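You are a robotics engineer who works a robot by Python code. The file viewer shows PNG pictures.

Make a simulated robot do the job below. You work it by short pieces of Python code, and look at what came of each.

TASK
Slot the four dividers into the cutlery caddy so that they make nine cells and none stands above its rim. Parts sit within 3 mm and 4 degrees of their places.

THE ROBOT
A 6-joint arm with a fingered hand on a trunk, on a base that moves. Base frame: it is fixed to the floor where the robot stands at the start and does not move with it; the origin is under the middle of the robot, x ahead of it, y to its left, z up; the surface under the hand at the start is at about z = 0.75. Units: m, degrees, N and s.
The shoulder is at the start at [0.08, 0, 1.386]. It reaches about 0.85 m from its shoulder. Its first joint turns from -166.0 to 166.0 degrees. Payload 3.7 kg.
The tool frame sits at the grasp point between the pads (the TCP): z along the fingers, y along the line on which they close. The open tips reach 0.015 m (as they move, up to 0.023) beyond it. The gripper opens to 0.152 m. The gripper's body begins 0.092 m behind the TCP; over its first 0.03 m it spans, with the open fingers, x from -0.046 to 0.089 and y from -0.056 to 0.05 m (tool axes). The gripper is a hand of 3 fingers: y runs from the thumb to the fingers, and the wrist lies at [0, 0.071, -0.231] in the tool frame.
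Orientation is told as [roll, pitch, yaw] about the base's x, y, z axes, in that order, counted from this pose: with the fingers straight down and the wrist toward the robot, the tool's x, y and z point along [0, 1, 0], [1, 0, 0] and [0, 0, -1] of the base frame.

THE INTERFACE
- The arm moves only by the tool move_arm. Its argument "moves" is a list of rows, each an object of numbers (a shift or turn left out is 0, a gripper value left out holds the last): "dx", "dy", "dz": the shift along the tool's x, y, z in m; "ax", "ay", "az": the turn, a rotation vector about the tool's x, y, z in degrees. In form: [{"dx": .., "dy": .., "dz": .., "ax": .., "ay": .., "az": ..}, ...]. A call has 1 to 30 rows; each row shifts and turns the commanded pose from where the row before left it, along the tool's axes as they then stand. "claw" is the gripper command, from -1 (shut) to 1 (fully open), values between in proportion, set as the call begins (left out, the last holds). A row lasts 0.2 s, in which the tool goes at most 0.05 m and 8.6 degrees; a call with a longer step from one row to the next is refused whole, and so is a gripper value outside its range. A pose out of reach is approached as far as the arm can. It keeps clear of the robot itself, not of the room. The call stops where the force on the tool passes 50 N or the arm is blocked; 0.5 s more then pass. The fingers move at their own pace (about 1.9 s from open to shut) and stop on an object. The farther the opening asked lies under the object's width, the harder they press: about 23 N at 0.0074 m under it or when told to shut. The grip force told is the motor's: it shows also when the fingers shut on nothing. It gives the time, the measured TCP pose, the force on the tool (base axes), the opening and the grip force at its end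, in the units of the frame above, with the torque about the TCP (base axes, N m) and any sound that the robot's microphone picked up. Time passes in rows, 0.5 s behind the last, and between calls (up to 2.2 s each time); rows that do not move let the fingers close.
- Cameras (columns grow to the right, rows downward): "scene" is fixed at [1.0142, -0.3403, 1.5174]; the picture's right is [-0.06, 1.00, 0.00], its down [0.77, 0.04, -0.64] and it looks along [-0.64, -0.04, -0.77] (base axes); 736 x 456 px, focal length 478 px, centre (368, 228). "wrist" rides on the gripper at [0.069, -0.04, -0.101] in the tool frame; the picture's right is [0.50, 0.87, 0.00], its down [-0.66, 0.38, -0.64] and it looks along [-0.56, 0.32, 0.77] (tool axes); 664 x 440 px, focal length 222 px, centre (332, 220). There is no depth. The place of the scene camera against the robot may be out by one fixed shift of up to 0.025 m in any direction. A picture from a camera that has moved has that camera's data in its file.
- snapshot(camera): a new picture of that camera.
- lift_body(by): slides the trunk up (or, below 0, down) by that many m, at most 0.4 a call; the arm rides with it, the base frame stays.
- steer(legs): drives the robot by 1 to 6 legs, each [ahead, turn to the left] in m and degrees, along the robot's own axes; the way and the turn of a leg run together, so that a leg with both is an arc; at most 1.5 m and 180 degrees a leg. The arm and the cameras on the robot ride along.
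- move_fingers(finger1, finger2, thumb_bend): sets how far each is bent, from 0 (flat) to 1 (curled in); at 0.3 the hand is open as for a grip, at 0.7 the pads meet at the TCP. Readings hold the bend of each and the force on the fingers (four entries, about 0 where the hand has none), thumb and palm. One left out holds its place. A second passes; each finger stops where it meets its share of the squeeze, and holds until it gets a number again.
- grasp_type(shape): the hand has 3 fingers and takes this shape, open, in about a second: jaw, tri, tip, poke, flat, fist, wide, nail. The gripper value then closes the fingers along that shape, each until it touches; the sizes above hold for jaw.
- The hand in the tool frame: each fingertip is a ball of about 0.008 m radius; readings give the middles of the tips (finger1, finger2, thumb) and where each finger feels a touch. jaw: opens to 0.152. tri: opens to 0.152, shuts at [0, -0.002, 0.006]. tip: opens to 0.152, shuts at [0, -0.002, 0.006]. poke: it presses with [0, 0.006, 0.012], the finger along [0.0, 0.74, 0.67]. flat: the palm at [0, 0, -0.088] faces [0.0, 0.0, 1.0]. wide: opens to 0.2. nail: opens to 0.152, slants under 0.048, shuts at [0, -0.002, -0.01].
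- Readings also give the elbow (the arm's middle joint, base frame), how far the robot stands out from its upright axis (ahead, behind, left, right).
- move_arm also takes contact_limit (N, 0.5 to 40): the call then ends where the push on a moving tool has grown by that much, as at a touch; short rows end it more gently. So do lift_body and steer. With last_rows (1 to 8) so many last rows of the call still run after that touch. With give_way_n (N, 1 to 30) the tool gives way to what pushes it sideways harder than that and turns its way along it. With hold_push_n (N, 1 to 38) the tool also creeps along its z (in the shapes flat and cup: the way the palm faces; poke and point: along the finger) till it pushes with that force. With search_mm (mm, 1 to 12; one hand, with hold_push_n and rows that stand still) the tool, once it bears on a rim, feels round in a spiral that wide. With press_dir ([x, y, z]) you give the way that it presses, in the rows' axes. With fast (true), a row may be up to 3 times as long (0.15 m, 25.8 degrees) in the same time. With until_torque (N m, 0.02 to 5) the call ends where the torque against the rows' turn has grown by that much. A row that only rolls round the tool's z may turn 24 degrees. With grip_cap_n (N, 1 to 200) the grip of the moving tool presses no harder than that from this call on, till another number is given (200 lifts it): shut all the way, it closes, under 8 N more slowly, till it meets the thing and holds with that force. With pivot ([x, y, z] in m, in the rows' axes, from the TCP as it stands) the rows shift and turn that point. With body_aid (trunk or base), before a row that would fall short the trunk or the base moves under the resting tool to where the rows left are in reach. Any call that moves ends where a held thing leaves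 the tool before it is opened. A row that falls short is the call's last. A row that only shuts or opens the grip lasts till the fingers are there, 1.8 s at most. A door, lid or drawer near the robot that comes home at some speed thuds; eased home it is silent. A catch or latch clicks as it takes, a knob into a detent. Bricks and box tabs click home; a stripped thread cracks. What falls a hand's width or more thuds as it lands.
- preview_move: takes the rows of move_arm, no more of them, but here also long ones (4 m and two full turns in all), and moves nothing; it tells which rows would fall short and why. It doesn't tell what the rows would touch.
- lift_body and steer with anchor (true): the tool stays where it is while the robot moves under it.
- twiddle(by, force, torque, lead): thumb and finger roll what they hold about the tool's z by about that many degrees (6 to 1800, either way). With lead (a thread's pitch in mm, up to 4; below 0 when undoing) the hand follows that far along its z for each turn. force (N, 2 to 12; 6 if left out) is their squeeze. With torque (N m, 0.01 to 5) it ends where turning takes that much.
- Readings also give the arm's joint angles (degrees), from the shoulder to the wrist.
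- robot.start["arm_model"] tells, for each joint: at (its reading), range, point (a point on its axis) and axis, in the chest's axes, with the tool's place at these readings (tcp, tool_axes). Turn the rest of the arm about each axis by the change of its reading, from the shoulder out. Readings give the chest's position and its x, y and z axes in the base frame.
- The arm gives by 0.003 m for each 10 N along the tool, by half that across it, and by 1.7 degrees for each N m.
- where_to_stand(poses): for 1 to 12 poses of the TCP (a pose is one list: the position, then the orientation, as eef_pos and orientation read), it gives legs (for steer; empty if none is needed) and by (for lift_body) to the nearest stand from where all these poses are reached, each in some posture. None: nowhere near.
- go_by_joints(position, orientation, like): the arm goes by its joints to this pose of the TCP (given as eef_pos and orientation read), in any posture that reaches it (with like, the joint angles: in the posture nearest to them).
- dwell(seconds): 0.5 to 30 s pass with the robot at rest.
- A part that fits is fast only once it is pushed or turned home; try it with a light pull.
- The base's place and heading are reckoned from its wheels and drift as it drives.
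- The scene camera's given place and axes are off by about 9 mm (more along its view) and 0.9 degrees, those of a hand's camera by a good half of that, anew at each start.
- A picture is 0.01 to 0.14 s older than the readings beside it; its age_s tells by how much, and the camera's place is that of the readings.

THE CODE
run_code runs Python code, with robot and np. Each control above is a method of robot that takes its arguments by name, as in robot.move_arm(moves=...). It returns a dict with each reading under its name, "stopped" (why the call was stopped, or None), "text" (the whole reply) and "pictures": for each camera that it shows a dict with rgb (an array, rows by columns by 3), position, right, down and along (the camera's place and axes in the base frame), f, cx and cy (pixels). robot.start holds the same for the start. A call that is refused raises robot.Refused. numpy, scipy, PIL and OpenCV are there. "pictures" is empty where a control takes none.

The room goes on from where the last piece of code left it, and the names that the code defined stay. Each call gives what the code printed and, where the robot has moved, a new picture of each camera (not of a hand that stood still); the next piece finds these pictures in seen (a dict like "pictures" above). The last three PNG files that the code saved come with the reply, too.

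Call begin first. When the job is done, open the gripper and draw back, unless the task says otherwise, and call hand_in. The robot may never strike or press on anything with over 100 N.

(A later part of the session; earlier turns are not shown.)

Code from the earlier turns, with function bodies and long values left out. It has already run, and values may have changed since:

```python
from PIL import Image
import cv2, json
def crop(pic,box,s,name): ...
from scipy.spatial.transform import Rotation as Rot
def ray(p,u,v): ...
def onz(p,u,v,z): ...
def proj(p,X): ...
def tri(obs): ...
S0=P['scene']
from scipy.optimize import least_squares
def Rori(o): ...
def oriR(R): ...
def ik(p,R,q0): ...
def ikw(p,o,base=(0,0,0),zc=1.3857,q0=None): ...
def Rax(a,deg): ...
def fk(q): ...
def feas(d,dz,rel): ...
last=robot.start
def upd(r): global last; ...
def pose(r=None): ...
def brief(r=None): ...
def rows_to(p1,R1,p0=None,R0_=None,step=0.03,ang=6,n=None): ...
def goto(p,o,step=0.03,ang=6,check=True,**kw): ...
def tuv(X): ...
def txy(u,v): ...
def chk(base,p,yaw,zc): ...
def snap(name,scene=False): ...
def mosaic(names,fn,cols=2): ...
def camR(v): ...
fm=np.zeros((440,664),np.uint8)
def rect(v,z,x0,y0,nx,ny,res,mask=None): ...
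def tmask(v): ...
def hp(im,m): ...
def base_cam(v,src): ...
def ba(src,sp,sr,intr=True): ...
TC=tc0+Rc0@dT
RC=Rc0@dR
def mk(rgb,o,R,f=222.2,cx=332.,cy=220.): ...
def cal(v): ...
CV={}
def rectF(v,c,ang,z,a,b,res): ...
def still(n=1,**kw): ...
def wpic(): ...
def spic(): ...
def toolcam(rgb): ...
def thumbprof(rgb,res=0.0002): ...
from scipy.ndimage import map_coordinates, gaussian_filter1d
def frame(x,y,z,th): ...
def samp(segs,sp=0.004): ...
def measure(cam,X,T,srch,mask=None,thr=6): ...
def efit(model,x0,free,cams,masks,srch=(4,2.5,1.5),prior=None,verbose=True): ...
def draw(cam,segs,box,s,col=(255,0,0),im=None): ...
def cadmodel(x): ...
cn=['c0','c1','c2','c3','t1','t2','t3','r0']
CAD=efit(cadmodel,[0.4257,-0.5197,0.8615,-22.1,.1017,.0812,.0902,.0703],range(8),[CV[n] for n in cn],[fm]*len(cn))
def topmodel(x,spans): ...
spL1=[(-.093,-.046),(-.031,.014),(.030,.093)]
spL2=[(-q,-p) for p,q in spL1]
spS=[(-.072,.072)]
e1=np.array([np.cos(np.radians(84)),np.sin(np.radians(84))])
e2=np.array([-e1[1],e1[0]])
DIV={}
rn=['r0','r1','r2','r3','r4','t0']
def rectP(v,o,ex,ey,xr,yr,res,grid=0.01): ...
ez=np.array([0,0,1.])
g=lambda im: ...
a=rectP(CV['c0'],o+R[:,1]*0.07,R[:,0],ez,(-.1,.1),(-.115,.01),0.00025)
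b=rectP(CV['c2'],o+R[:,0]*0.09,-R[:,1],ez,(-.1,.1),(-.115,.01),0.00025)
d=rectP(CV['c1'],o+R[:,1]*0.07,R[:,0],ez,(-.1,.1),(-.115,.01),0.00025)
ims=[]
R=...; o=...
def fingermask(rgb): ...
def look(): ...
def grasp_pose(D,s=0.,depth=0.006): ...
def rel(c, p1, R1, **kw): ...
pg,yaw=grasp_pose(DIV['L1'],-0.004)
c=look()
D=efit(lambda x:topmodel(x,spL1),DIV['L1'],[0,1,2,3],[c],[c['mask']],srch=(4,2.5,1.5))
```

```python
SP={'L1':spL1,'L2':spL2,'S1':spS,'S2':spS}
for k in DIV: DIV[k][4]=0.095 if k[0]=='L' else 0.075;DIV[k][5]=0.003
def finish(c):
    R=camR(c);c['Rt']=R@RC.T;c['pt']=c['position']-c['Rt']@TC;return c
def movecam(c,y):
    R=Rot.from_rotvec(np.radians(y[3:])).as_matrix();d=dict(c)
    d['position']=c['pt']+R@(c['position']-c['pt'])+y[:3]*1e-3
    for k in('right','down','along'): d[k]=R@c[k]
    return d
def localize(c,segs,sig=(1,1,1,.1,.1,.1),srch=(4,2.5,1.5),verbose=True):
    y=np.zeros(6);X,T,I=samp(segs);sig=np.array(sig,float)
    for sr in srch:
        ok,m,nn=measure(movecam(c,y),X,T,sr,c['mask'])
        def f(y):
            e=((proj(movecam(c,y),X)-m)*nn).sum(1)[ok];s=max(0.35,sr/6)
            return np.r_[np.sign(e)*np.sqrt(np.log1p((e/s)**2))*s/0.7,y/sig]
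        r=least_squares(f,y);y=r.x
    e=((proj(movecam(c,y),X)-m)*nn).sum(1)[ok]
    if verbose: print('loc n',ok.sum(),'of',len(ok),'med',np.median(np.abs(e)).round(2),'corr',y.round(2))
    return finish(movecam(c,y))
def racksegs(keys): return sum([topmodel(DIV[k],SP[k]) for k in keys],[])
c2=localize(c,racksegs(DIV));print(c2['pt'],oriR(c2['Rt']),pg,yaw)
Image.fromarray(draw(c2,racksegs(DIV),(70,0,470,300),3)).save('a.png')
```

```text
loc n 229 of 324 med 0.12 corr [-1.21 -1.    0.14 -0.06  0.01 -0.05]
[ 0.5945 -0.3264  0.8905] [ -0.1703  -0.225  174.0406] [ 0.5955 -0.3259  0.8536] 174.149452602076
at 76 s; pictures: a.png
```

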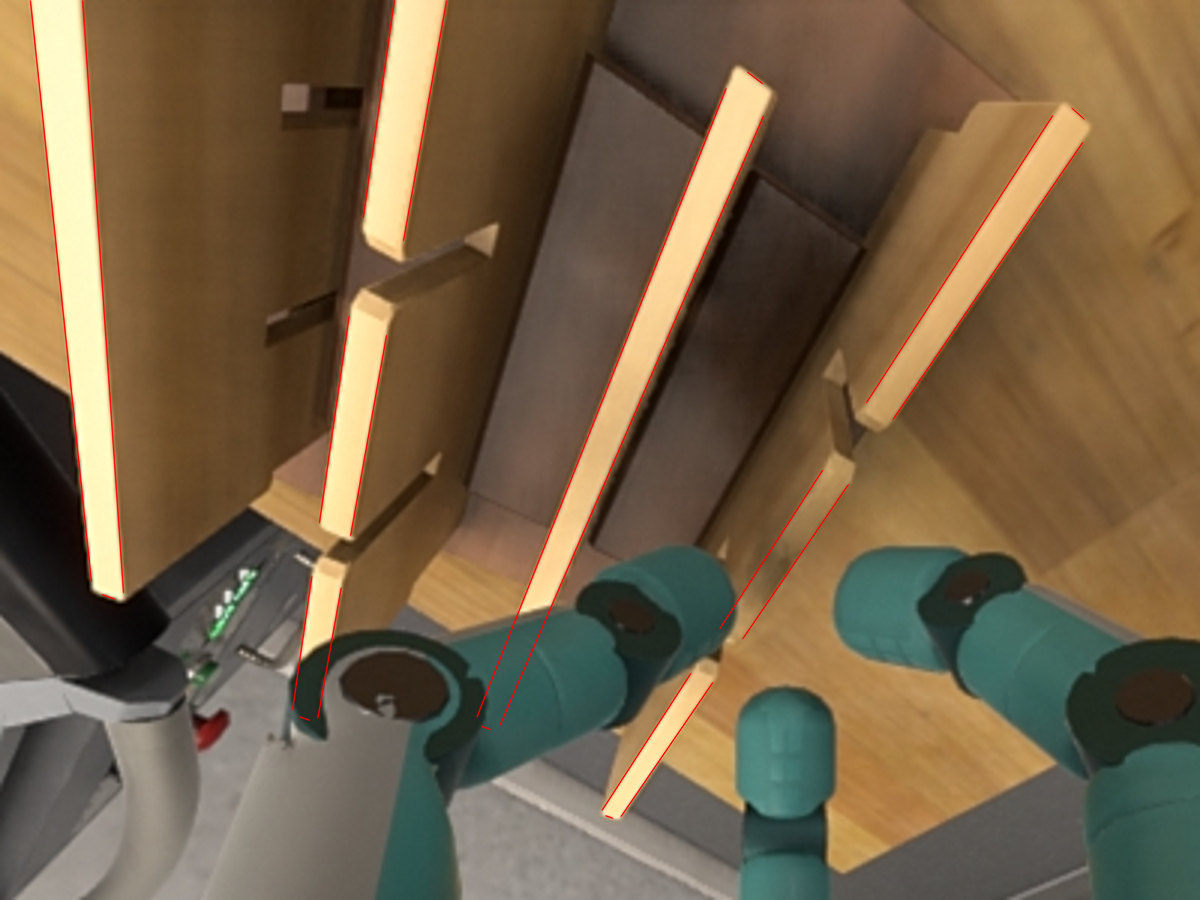

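```python
print(proj(toolcam(c['rgb']),np.array(last['fingertips'])))
r=rel(c2,pg,Rori([0,0,yaw]),step=0.01,contact_limit=4);brief()
c=localize(look(),racksegs(DIV));print(c['pt']-pg,oriR(c['Rt']),last['finger forces'])
```

```text
[[363.9984 204.7403]
 [332.5317 243.5984]
 [301.0914 204.3678]]
p [ 0.5949 -0.3246  0.8511] o [-0.1, -0.2, 174.0] F [0.8, 0.9, 1.8] T [0.0, 0.02, -0.02] w 0.0215 g 0.1 q [57.8, 23.5, 0.0, 60.6, -11.0, -45.4, -162.7] stop None
loc n 197 of 324 med 0.11 corr [ 0.16  0.31 -0.36  0.03  0.04 -0.05]
[-0.0003  0.0013 -0.0019] [ -0.1009  -0.165  174.0347] [0.0, 0.0, 0.1, 0.0, 0.0, 0.0]
at 78 s; pictures: scene, wrist
```

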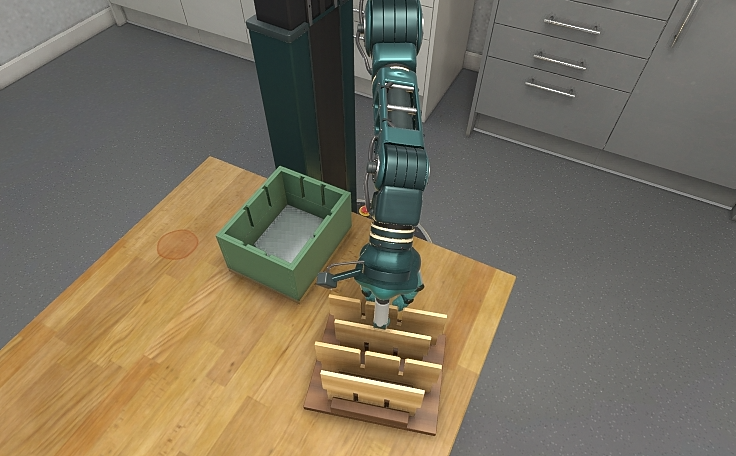

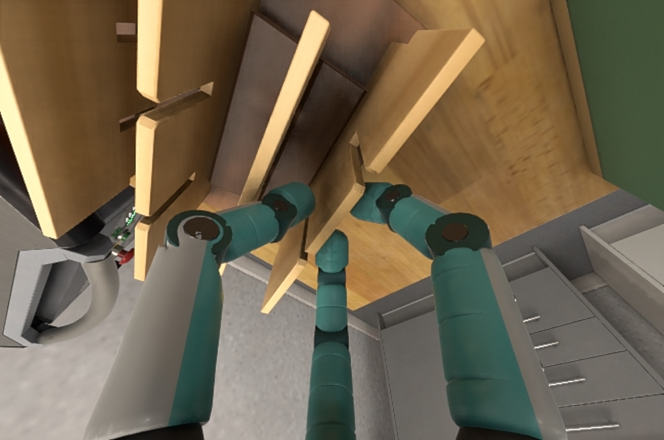

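```python
r=still(1,claw=-1);r=still(3);print(r['text'])
c=localize(look(),racksegs(['S1','L2','S2']))
def platemodel(x,kind,parts=('top','side')):
    # x: position of top-centre and rotation vector(deg) applied on Rbase ; plate axes: x along, y across, z up
    return None
Image.fromarray(draw(c,racksegs(DIV),(100,0,500,330),3)).save('a.png')
```

```text
time_s: 79.7
eef_pos: [0.5946, -0.3247, 0.8508]
orientation: [-0.1, -0.1, 174.0]
contact_force: [-0.4, -0.1, -0.3]
mean force: [0.12, -0.17, -0.11]
wrist_torque: [-0.01, 0.02, 0.0]
gripper_width: 0.004
grasp_force: 22.7
shape: jaw
bend: [0.71, 0.71, 0.68]
finger forces: [0.1, 22.5, 0.0, 0.1, 25.6, 0.1]
fingertips: [[0.0062, 0.0031, 0.0043], [-0.0065, 0.0037, 0.0051], [0.0001, -0.0131, 0.0072]]
touch: [-, [-0.0031, -0.0003, 0.0048], [-0.0003, -0.0078, 0.0069]]
joint angles: [57.8, 23.4, 0.0, 60.6, -11.0, -45.3, -162.6]
elbow: [0.268, -0.3437, 1.1426]
joints allow a turn about the tool's z of: [70.0, 0.0]
trunk travel left (down, up): [-0.804, 0.036]
robot x, y, heading: [0.0722, -0.4392, 64.1]
stands out: [0.383, 0.268, 0.304, 0.512]
chest position: [0.0687, -0.4371, 1.4428]
chest axes: [[0.4348, 0.9005, 0.0], [-0.9005, 0.4348, 0.0002], [0.0002, 0.0, 1.0]]
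loc n 129 of 242 med 0.18 corr [ 0.14  0.31 -0.27  0.05  0.08 -0.03]
at 80 s; pictures: scene, wrist, a.png
```

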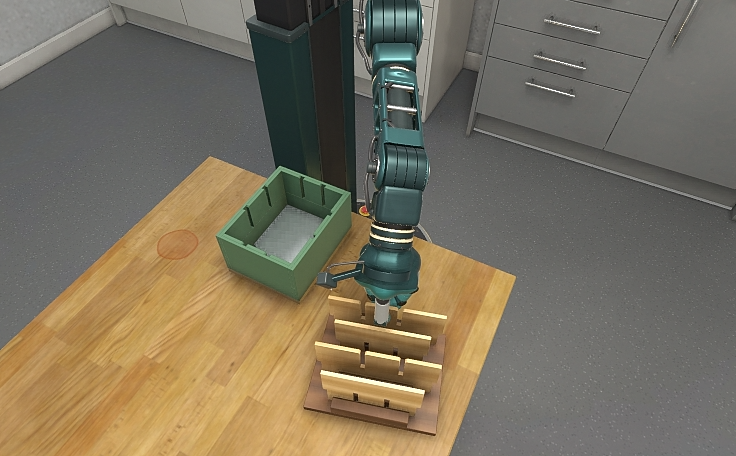

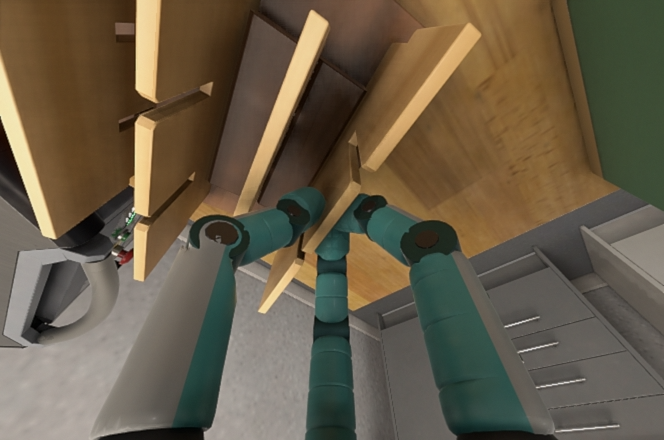

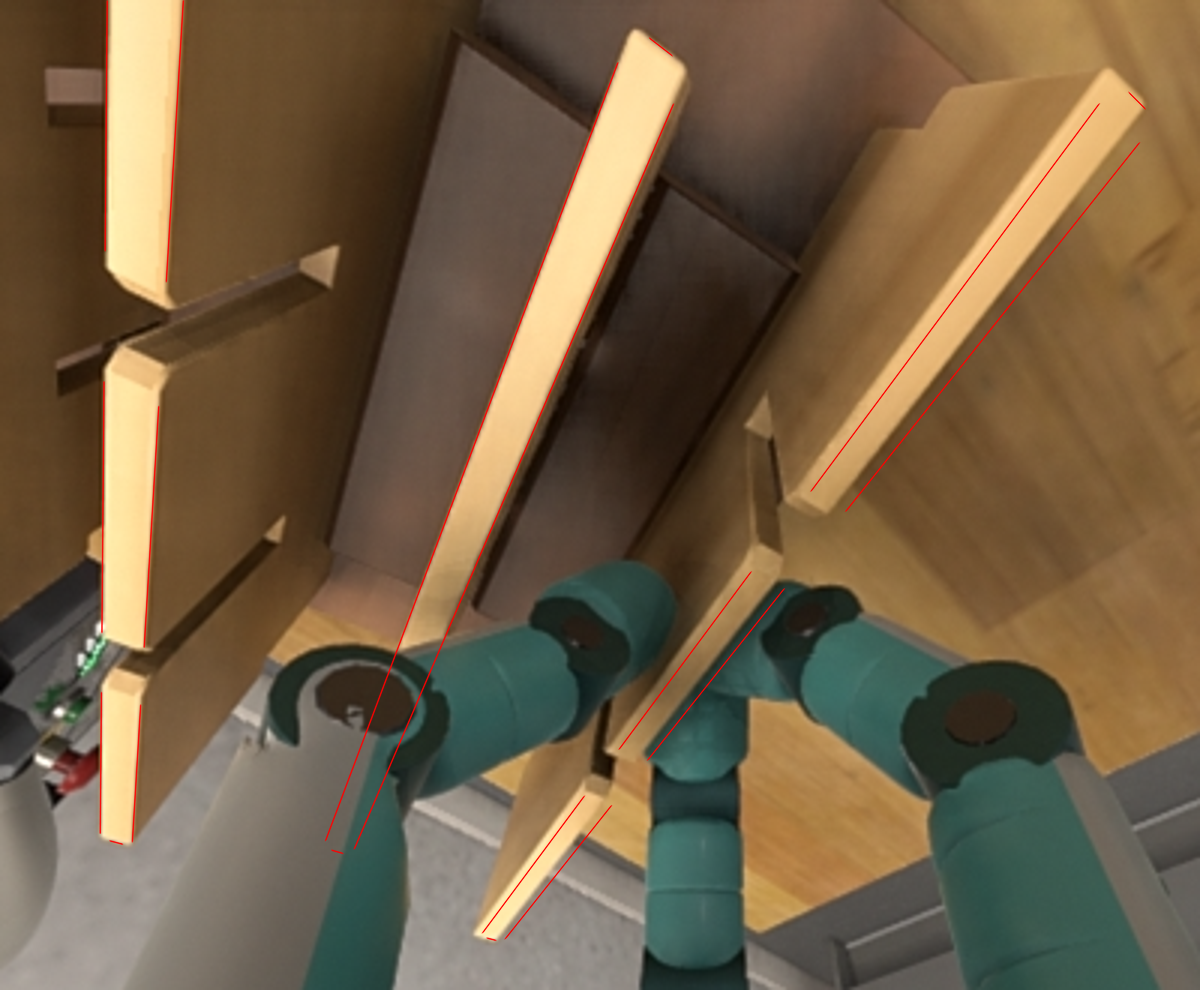

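```python
def dmove(d,n=None,rot=(0,0,0),step=0.01,**kw):
    p,R=pose();return upd(robot.move_arm(moves=rows_to(p+np.array(d),Rot.from_rotvec(np.radians(rot)).as_matrix()@R,p,R,step=step,n=n),**kw))
def fing(): print('ff',last['finger forces'],'tips',last['fingertips'],'touch',last.get('touch'),'mean',last.get('mean force'))
dmove([0,0,0.012],step=0.004,contact_limit=6);brief();fing()
a=look()
dmove([0,0,0.03],step=0.006,contact_limit=6);brief();fing()
b=look()
Image.fromarray(np.hstack([draw(x,[],(240,0,500,330),3) for x in (a,b)])).save('a.png')
```

```text
p [ 0.5972 -0.3247  0.8639] o [-0.1, -0.1, 174.0] F [0.9, 0.2, -0.4] T [-0.02, -0.03, 0.0] w 0.004 g 23.0 q [57.9, 22.9, 0.0, 64.2, -10.4, -48.4, -163.5] stop None
ff [0.0, 22.5, 0.1, 0.0, 25.6, 0.1] tips [[0.0062, 0.0031, 0.0043], [-0.0065, 0.0037, 0.0051], [0.0001, -0.0131, 0.0072]] touch [None, [-0.0023, -0.0003, 0.0051], [0.0001, -0.0071, 0.0068]] mean None
p [ 0.5959 -0.3248  0.8951] o [-0.1, -0.1, 174.0] F [-0.2, 0.2, -0.5] T [-0.01, -0.02, -0.02] w 0.004 g 22.5 q [57.9, 22.2, 0.0, 72.0, -9.4, -55.3, -165.1] stop None
ff [0.0, 22.7, 0.1, 0.0, 26.4, 0.1] tips [[0.0062, 0.0031, 0.0043], [-0.0065, 0.0037, 0.0051], [0.0001, -0.0131, 0.0072]] touch [None, [-0.003, -0.0001, 0.0051], [0.0, -0.008, 0.0069]] mean None
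at 83 s; pictures: scene, wrist, a.png
```

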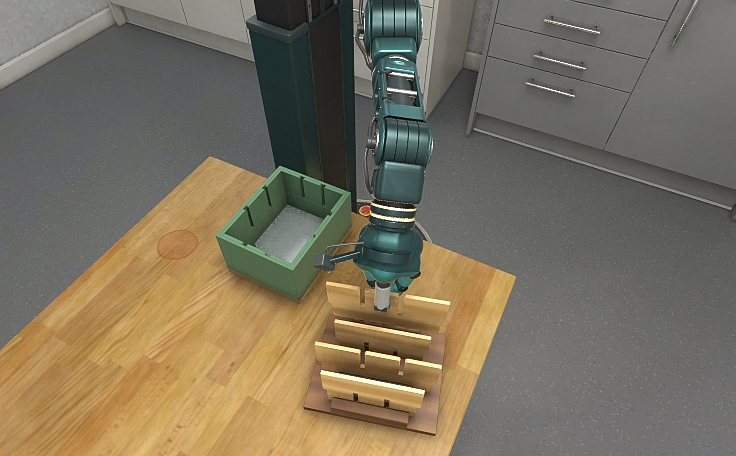

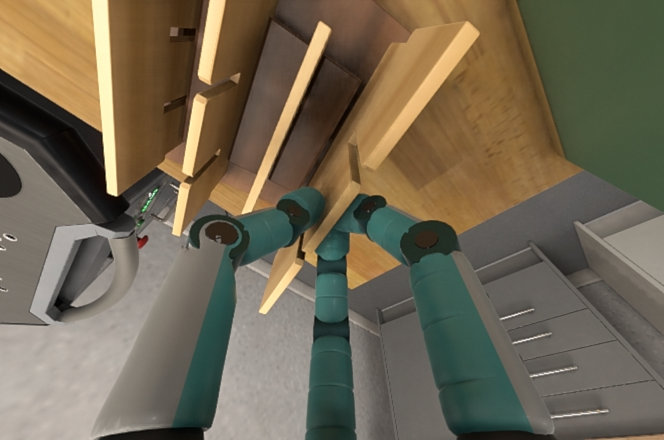

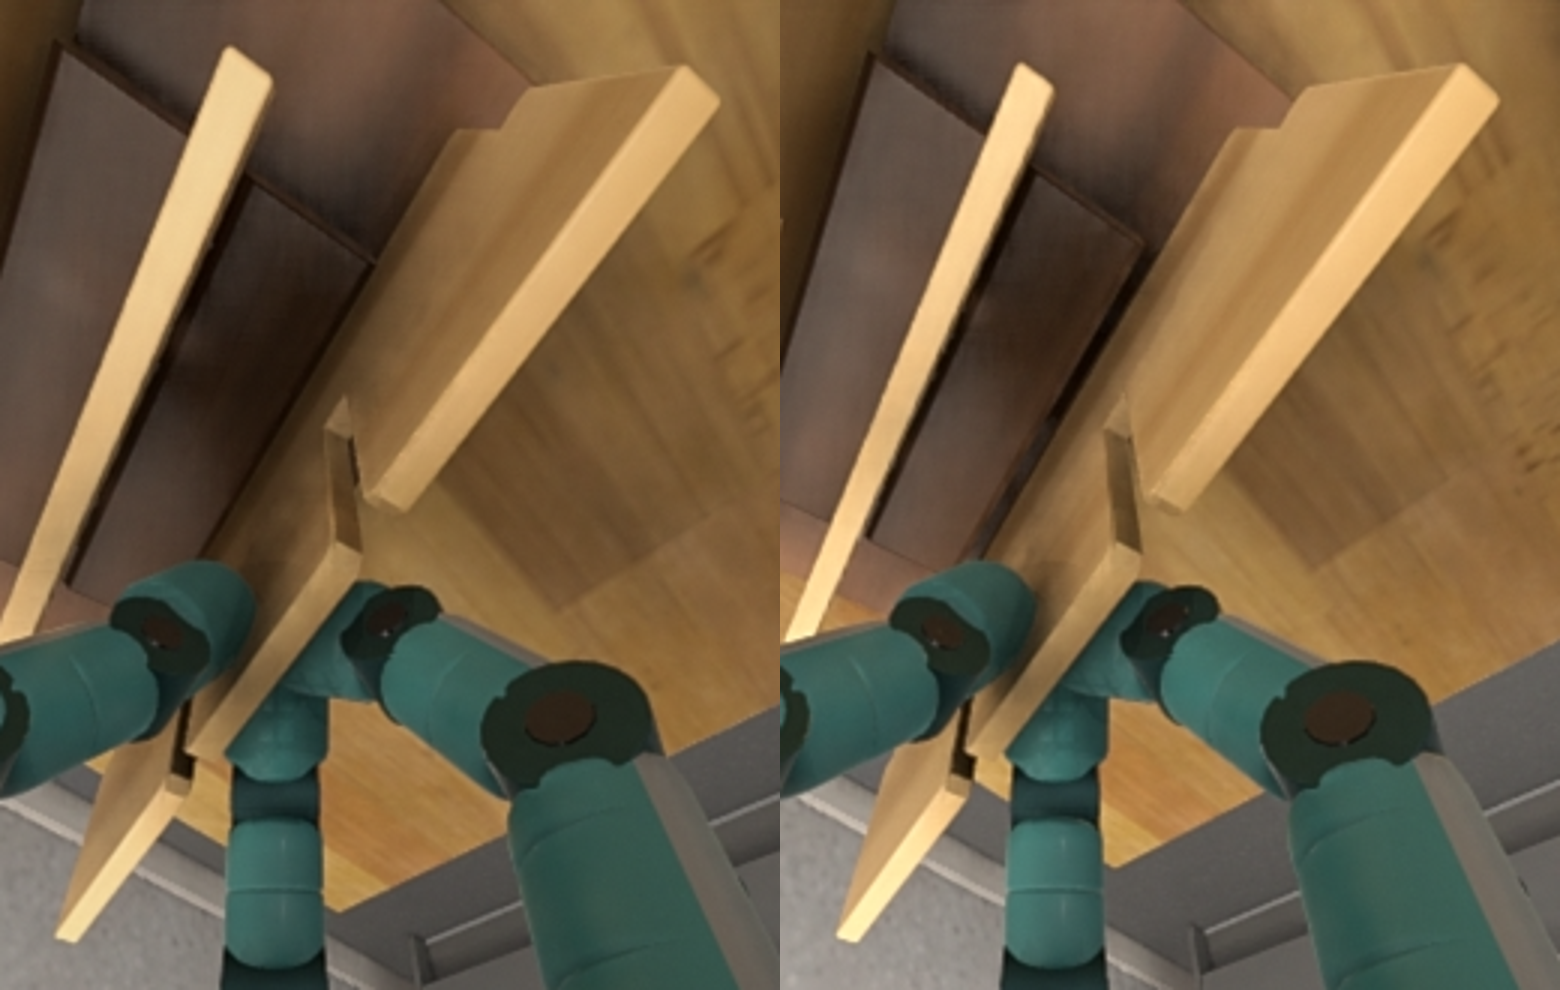

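```python
cIn=a
dmove([0,0,0.055],step=0.015);upd(robot.lift_body(by=0.03));brief()
oC,RCd=frame(*CAD[:4])
tgt=oC+RCd@np.array([-0.0027,-0.024+0.005,0]);tgt[2]=0.975
goto([0.52,-0.44,0.98],(0,0,125),step=0.02,ang=5);brief()
goto(tgt,(0,0,CAD[3]+90),step=0.02,ang=5);brief();fing()
cH=look();sH=spic()
crop(cH,(220,0,560,330),3,'a.png');crop(sH,(190,100,380,310),5,'b.png')
```

```text
p [ 0.5961 -0.3249  0.98  ] o [-0.1, -0.1, 174.0] F [-0.3, -0.5, -1.4] T [-0.03, -0.01, 0.03] w 0.0044 g 22.8 q [57.9, 22.7, 0.0, 83.8, -8.4, -67.5, -167.2] stop None
p [ 0.5202 -0.4402  0.9798] o [0.1, -0.1, 125.2] F [0.2, 0.8, -0.7] T [0.0, 0.02, 0.01] w 0.0045 g 23.4 q [67.0, 14.6, 0.0, 96.3, -30.6, -84.6, -132.3] stop None
p [ 0.4169 -0.5376  0.9743] o [-0.3, 0.2, 68.5] F [-0.4, 0.0, -2.1] T [0.0, 0.01, 0.02] w 0.0045 g 22.9 q [81.6, 10.7, 0.0, 100.5, -42.8, -108.5, -100.9] stop None
ff [27.9, 21.0, 0.0, 0.1, 28.9, 0.0] tips [[0.0045, 0.0022, 0.0035], [-0.006, 0.003, 0.0065], [0.001, -0.0129, 0.0062]] touch [[0.0029, -0.0002, 0.0063], [-0.0032, -0.0003, 0.0048], [-0.0002, -0.0077, 0.0052]] mean None
at 90 s; pictures: scene, wrist, a.png, b.png
```

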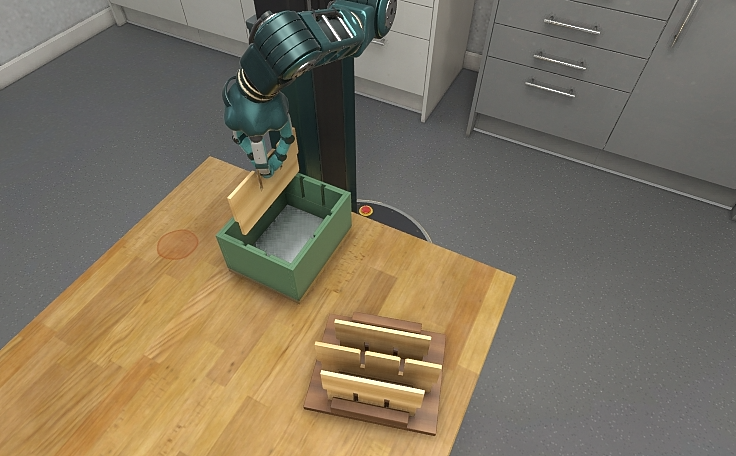

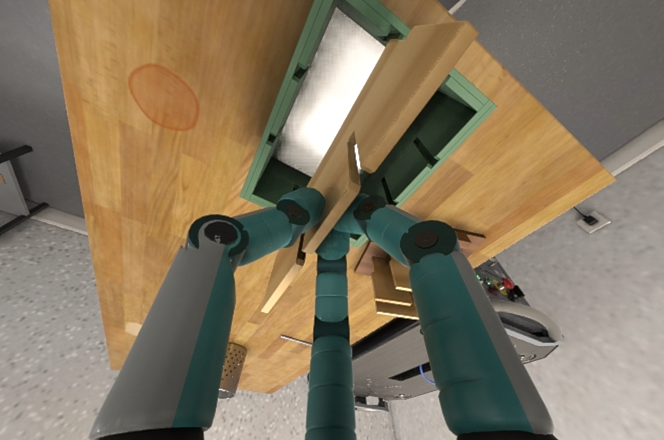

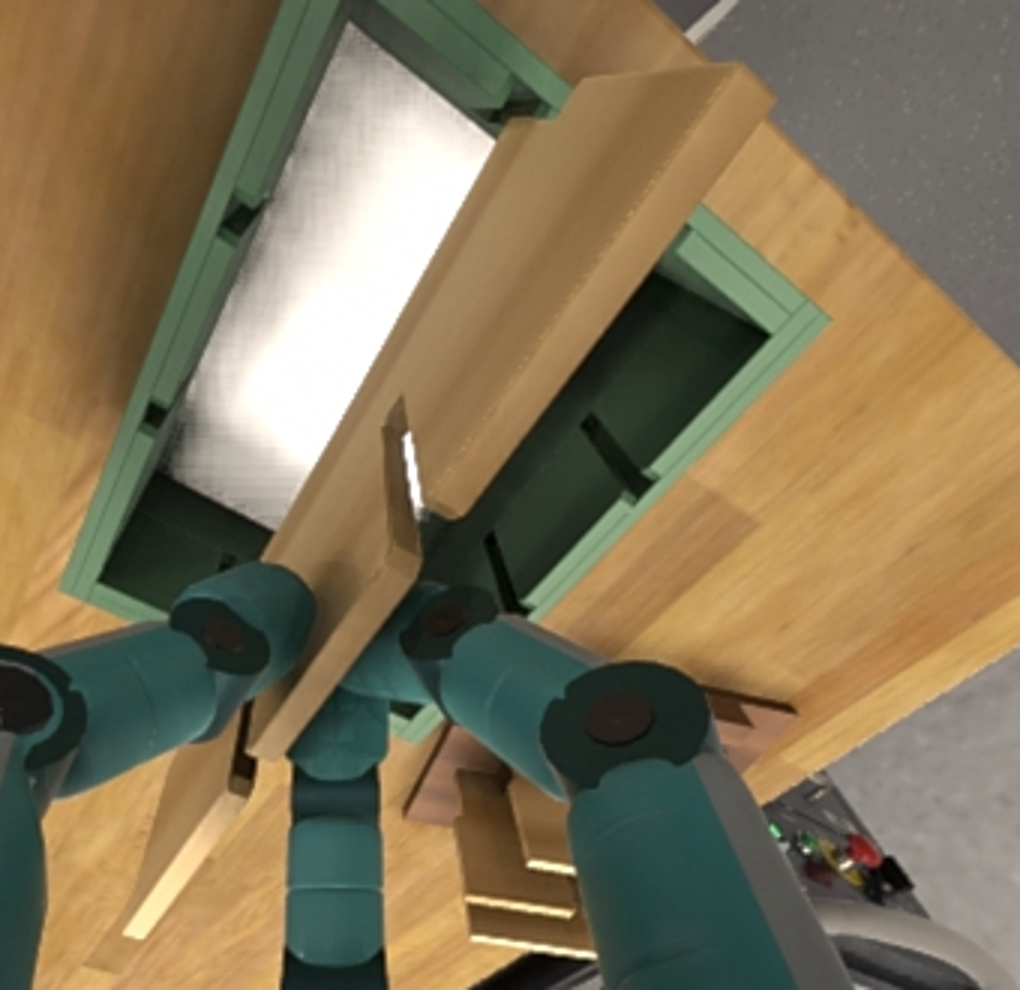

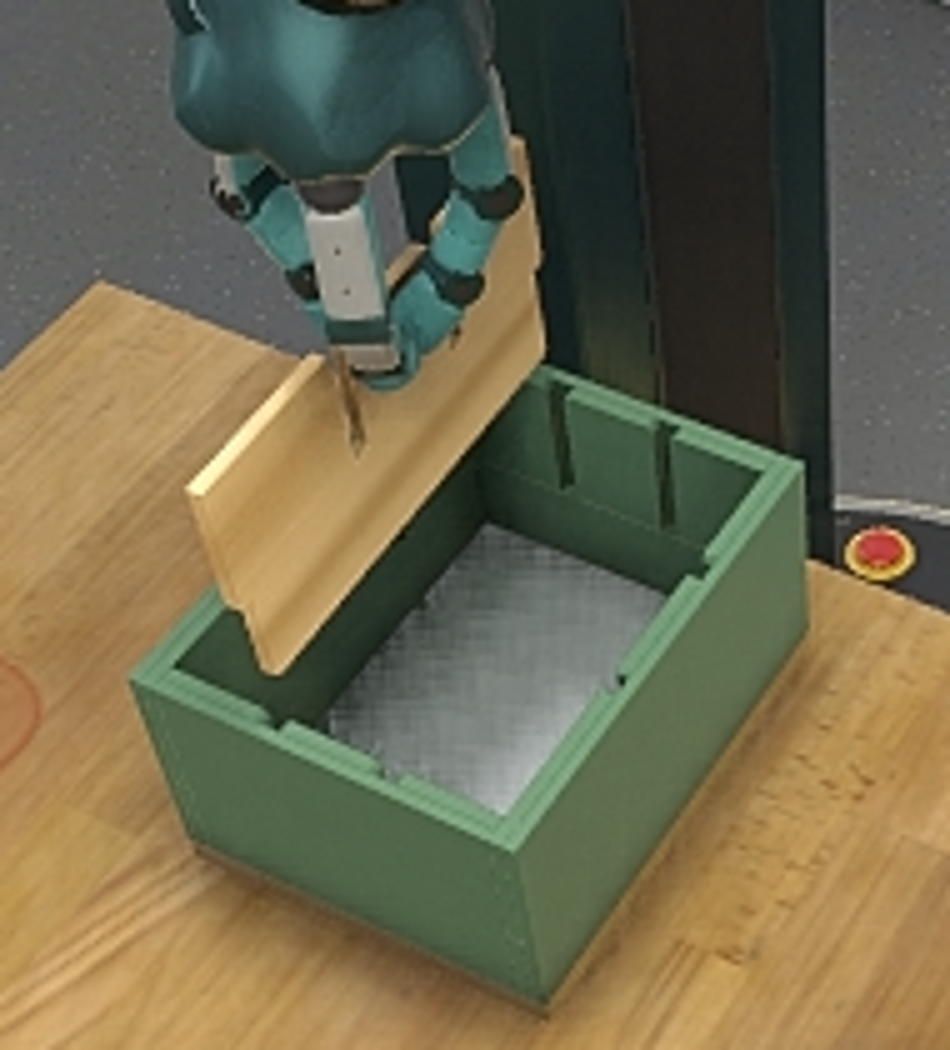

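```python
def cadfull(x):
    S=cadmodel(x);o,R=frame(*x[:4])
    def add(a,b,n): S.append((o+R@np.array(a),o+R@np.array(b),n))
    for a,b in((1,-1),(-1,1)): add((a*x[4],b*x[5],-.005),(a*x[4],b*x[5],-.1),25)
    return S
sc=dict(S0);sc['position']=np.array(S0['position']);sc['pt']=np.array([0.53,-0.43,0.86]);sc['mask']=None
# coarse start from hand-picked corners
cor=[oC+RCd@np.array([a*CAD[4],b*CAD[5],0]) for a,b in((-1,-1),(-1,1),(1,1),(1,-1))]
px=[(280.8,165.8),(351.3,192.8),(293.7,270),(216.3,236.2)]
for k,(a,b) in zip(DIV,[((236,93),(943,215)),((272,243),(850,347)),((153,377),(912,518)),((187,550),(808,670))]):
    o,R=frame(*DIV[k][:4]);cor+=[o-R[:,0]*DIV[k][4],o+R[:,0]*DIV[k][4]];px+=[(290+q[0]/6,280+q[1]/6) for q in(a,b)]
r=least_squares(lambda y:np.r_[(proj(movecam(sc,y),np.array(cor))-px).ravel(),y[3:]/3],np.zeros(6));print(r.x,np.abs(r.fun).max())
sc=movecam(sc,r.x)
def loc_scene(sc,segs):
    p=sc['pt'].copy();d=localize(sc,segs,sig=(5,5,5,1,1,1),srch=(1.5,1.25,1.25));d['pt']=p;return d
SC=loc_scene(sc,cadfull(CAD)+racksegs(DIV));print(SC['position'])
def scam(p=None):
    d=dict(SC);d['rgb']=(p or spic())['rgb'];return d
Image.fromarray(draw(SC,cadfull(CAD)+racksegs(DIV),(200,150,470,420),4)).save('c.png')
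def profile(kind,he=0.055,H=0.0955,ab=None):
    a=0.095 if kind[0]=='L' else 0.075;ab=a-0.0065 if ab is None else a-ab
    E=[]  # (p,q,normal,far edge usable)
    for p,q in SP[kind]: E.append(((p,0),(q,0),(0,1),1))
    for s in(-1,1):
        E+=[((s*a,-.003),(s*a,-he+.004),(s,0),1),((s*ab,-he-.004),(s*ab,-H+.005),(s,0),1),((s*(a-.002),-he),(s*(ab+.001),-he),(0,-1),0)]
    if kind[0]=='L': E.append(((-ab+.005,-H),(ab-.005,-H),(0,-1),1))
    else:
        for p,q in((-ab+.005,-.032),(-.016,.016),(.032,ab-.005)): E.append(((p,-H),(q,-H),(0,-1),1))
    return E
def platesegs(o,R,kind,cam,dims=(0.055,0.0955,0.0065),vis=None):
    S=[];cl=(vis[1].T@(cam['position']-vis[0])) if vis else R.T@(cam['position']-o);sy=np.sign(cl[1])
    for (p,q,n,far),(p0,q0,_,_) in zip(profile(kind,*dims),profile(kind)):
        N=max(3,int(np.hypot(p0[0]-q0[0],p0[1]-q0[1])/0.003))
        for y in [sy]+([-sy] if far and (cl[0]-p0[0])*n[0]+(cl[2]-p0[1])*n[1]>0.01 else []):
            S.append((o+R@np.array([p[0],y*.003,p[1]]),o+R@np.array([q[0],y*.003,q[1]]),N))
    return S
def fitplate(o,R,kind,cams,dims=(0.055,0.0955,0.0065),fitdims=False,srch=(4,2.5,1.5),sig=(2,2,2,2,2,2)):
    def P_(y): return o+R@y[:3]*1e-3,R@Rot.from_rotvec(np.radians(y[3:6])).as_matrix(),np.array(dims)+y[6:]*1e-3
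    y=np.zeros(9);sg=np.r_[sig,[1.5 if fitdims else 1e-3]*3]
    def pts(y,c):
        a,b,d=P_(y);return samp(platesegs(a,b,kind,c,d,vis=(o,R)))
    for sr in srch:
        obs=[measure(c,*pts(y,c)[:2],sr if c['f']<300 else max(1.25,sr/2),c['mask'],thr=5) for c in cams]
        def ee(y): return [((proj(c,pts(y,c)[0])-m)*nn).sum(1)[ok] for c,(ok,m,nn) in zip(cams,obs)]
        def f(y):
            e=np.concatenate(ee(y));s=max(0.35,sr/6)
            return np.r_[np.sign(e)*np.sqrt(np.log1p((e/s)**2))*s/0.7,y/sg]
        r=least_squares(f,y);y=r.x
    print('plate',[(len(e),np.median(np.abs(e)).round(2)) for e in ee(y)],'corr',y.round(2),'sd',np.sqrt(np.diag(np.linalg.inv(r.jac.T@r.jac))).round(2))
    return P_(y)
def incad(o,R):
    return RCd.T@(o-oC)*1000,Rot.from_matrix(RCd.T@R).as_euler('xyz',degrees=True)
# start guess in tool frame
Rpt0=np.array([[-1,0,0],[0,1,0],[0,0,-1.]]);opt0=np.array([-0.0027,-0.005,-0.008])
def polymask(c,o,R,kind,m):
    m=m.copy();a=0.095 if kind[0]=='L' else 0.075
    for aa,z0,z1 in((a,0,-.055),(a-.0065,-.055,-.0955)):
        B=np.array([o+R@np.array([x,y,z]) for x in(-aa,aa) for y in(-.003,.003) for z in(z0,z1)])
        t=np.zeros_like(m);cv2.fillConvexPoly(t,cv2.convexHull(proj(c,B).astype(np.int32)),1);m|=cv2.dilate(t,np.ones((9,9),np.uint8))
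    return m
c=dict(cH);m0=c['mask'];c['mask']=polymask(c,c['pt']+c['Rt']@opt0,c['Rt']@Rpt0,'L1',m0);c=localize(c,cadmodel(CAD));c['mask']=m0
s=scam(sH);s['mask']=None
o,R,dims=fitplate(c['pt']+c['Rt']@opt0,c['Rt']@Rpt0,'L1',[c,s],fitdims=True);print(incad(o,R),dims)
Image.fromarray(draw(c,platesegs(o,R,'L1',c,dims)+cadmodel(CAD),(220,0,520,330),4)).save('a.png')
Image.fromarray(draw(s,platesegs(o,R,'L1',s,dims),(200,110,360,280),6)).save('b.png')
```

```text
[-18.24     6.8569   2.3748  -0.1558  -0.4225   2.1376] 0.712522143174878
loc n 619 of 626 med 0.06 corr [-1.36  0.28 -1.63  0.5   0.14 -0.1 ]
[ 0.9879 -0.32    1.5212]
loc n 148 of 252 med 0.14 corr [-0.06  0.29  0.66  0.02  0.   -0.04]
plate [(163, np.float64(0.15)), (203, np.float64(0.07))] corr [ 0.27 -0.95  0.7   1.    0.54  1.17  0.85  1.11 -0.64] sd [0.16 0.07 0.17 0.07 0.12 0.05 0.67 0.31 0.16]
(array([  2.0575, -25.0656, 120.2373]), array([0.7864, 0.2088, 1.481 ])) [0.0559 0.0966 0.0059]
at 90 s; pictures: c.png, a.png, b.png
```

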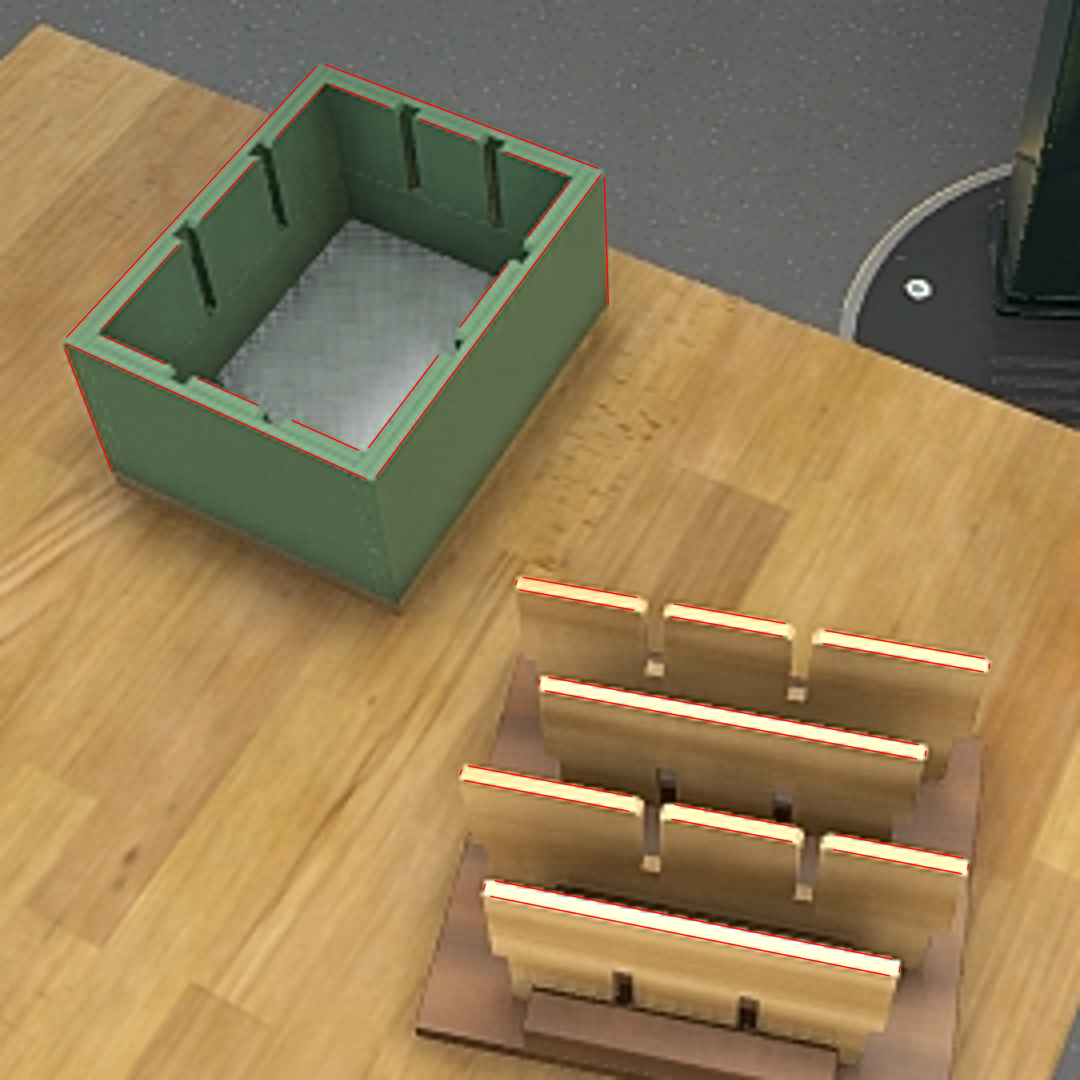

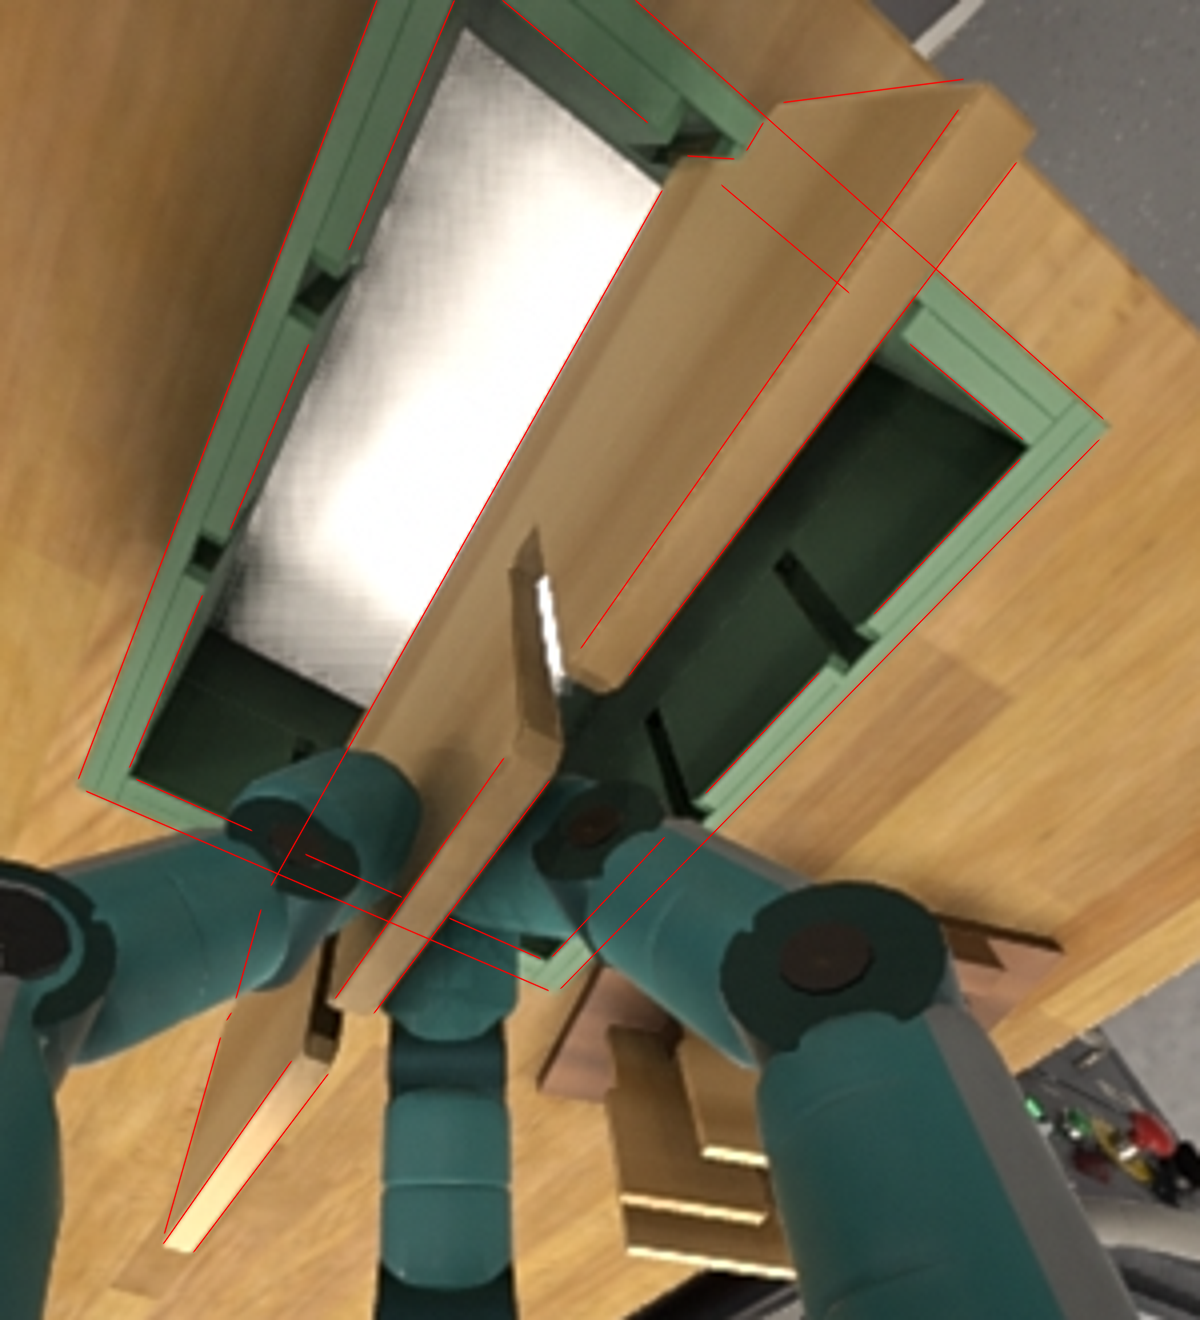

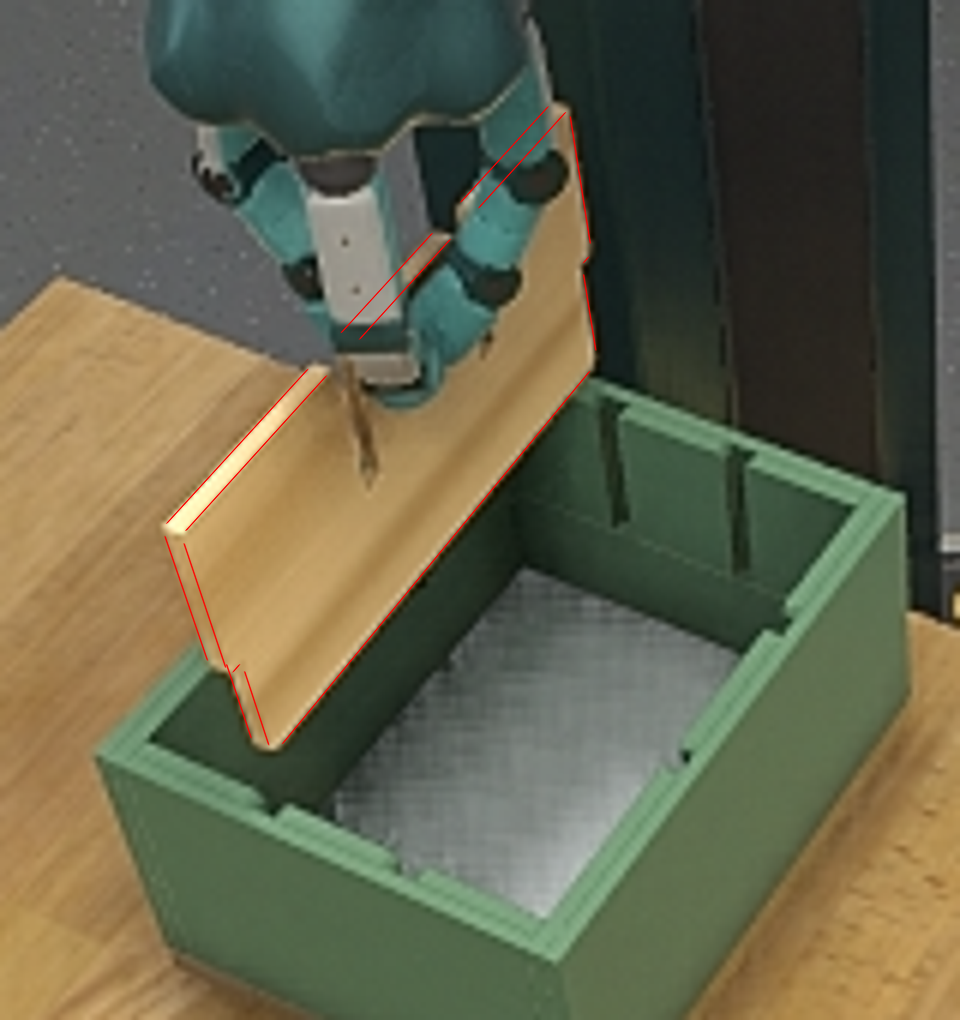

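```python
DIMS=(0.056,0.0965,0.006)
_ps=platesegs
def platesegs(o,R,kind,cam,dims=DIMS,vis=None):
    S=_ps(o,R,kind,cam,dims,vis);a=0.095 if kind[0]=='L' else 0.075
    for s in(-1,1): S.append((o+R@np.array([s*a,-.002,0]),o+R@np.array([s*a,.002,0]),4 if cam['f']<300 else 1))
    return S
def occl(cam,X):
    # True where the caddy's walls hide X from cam
    a=RCd.T@(cam['position']-oC);B=(X-oC)@RCd;t=a[2]/(a[2]-B[:,2]+1e-12);Q=a+(B-a)*t[:,None]
    return (B[:,2]<0.001)&((np.abs(Q[:,0])>0.088)|(np.abs(Q[:,1])>0.068))
_measure=measure
def measure(cam,X,T,srch,mask=None,thr=6):
    ok,m,nn=_measure(cam,X,T,srch,mask,thr)
    if cam.get('occ'): ok&=~occl(cam,X)
    return ok,m,nn
hand={'o':c['Rt'].T@(o-c['pt']),'R':c['Rt'].T@R}
def observe(kind,sig=(1,1,1,.1,.1,.1),extra=[],psig=(1,1,1,1,1,1),srch=(3,2,1.5),save=True,lsrch=(4,2.5,1.5)):
    c=tomap(look());s=scam();m0=c['mask']
    c['mask']=polymask(c,c['pt']+c['Rt']@hand['o'],c['Rt']@hand['R'],kind,m0);c=localize(c,cadmodel(CAD)+extra,sig=sig,srch=lsrch);c['mask']=m0
    s['mask']=None;c['occ']=s['occ']=True
    o,R,_=fitplate(c['pt']+c['Rt']@hand['o'],c['Rt']@hand['R'],kind,[c,s],DIMS,srch=srch,sig=psig)
    hand['o'],hand['R']=c['Rt'].T@(o-c['pt']),c['Rt'].T@R
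    print('  in caddy',*[t.round(2) for t in incad(o,R)],'| hand',(hand['o']*1000).round(1),Rot.from_matrix(Rpt0.T@hand['R']).as_euler('xyz',degrees=True).round(2))
    if save:
        A=draw(c,platesegs(o,R,kind,c)+cadmodel(CAD),(220,0,520,330),3);B=draw(s,platesegs(o,R,kind,s),(205,125,360,290),6)
        Image.fromarray(np.hstack([A,B])).save('a.png')
    return c,o,R
def tomap(c): return c
def servo(c,pos,yawrel,**kw):
    od=oC+RCd@(np.array(pos)*1e-3);Rd=RCd@Rot.from_euler('z',yawrel,degrees=True).as_matrix()
    Rt=Rd@hand['R'].T;pt=od-Rt@hand['o']
    r=rel(c,pt,Rt,**kw);brief();return r
servo(c,(0,-24,103),0,step=0.006)
c,o,R=observe('L1')
```

```text
p [ 0.4146 -0.5336  0.959 ] o [-0.5, 0.8, 66.9] F [0.0, -0.1, -0.5] T [0.01, -0.01, 0.01] w 0.0046 g 22.4 q [80.9, 10.0, 0.0, 97.7, -42.9, -107.1, -96.8] stop None
loc n 150 of 252 med 0.14 corr [ 0.33 -0.1   0.06 -0.02  0.    0.04]
plate [(169, np.float64(0.12)), (202, np.float64(0.09))] corr [ 0.06  0.04  0.05 -0.2   0.06  0.08  0.    0.   -0.  ] sd [0.1  0.06 0.15 0.06 0.09 0.04 0.   0.   0.  ]
  in caddy [ -1.44 -22.83 103.37] [ 0.06  0.12 -0.05] | hand [-3.  -5.9 -8.7] [0.82 0.58 1.26]
at 92 s; pictures: scene, wrist, a.png
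```

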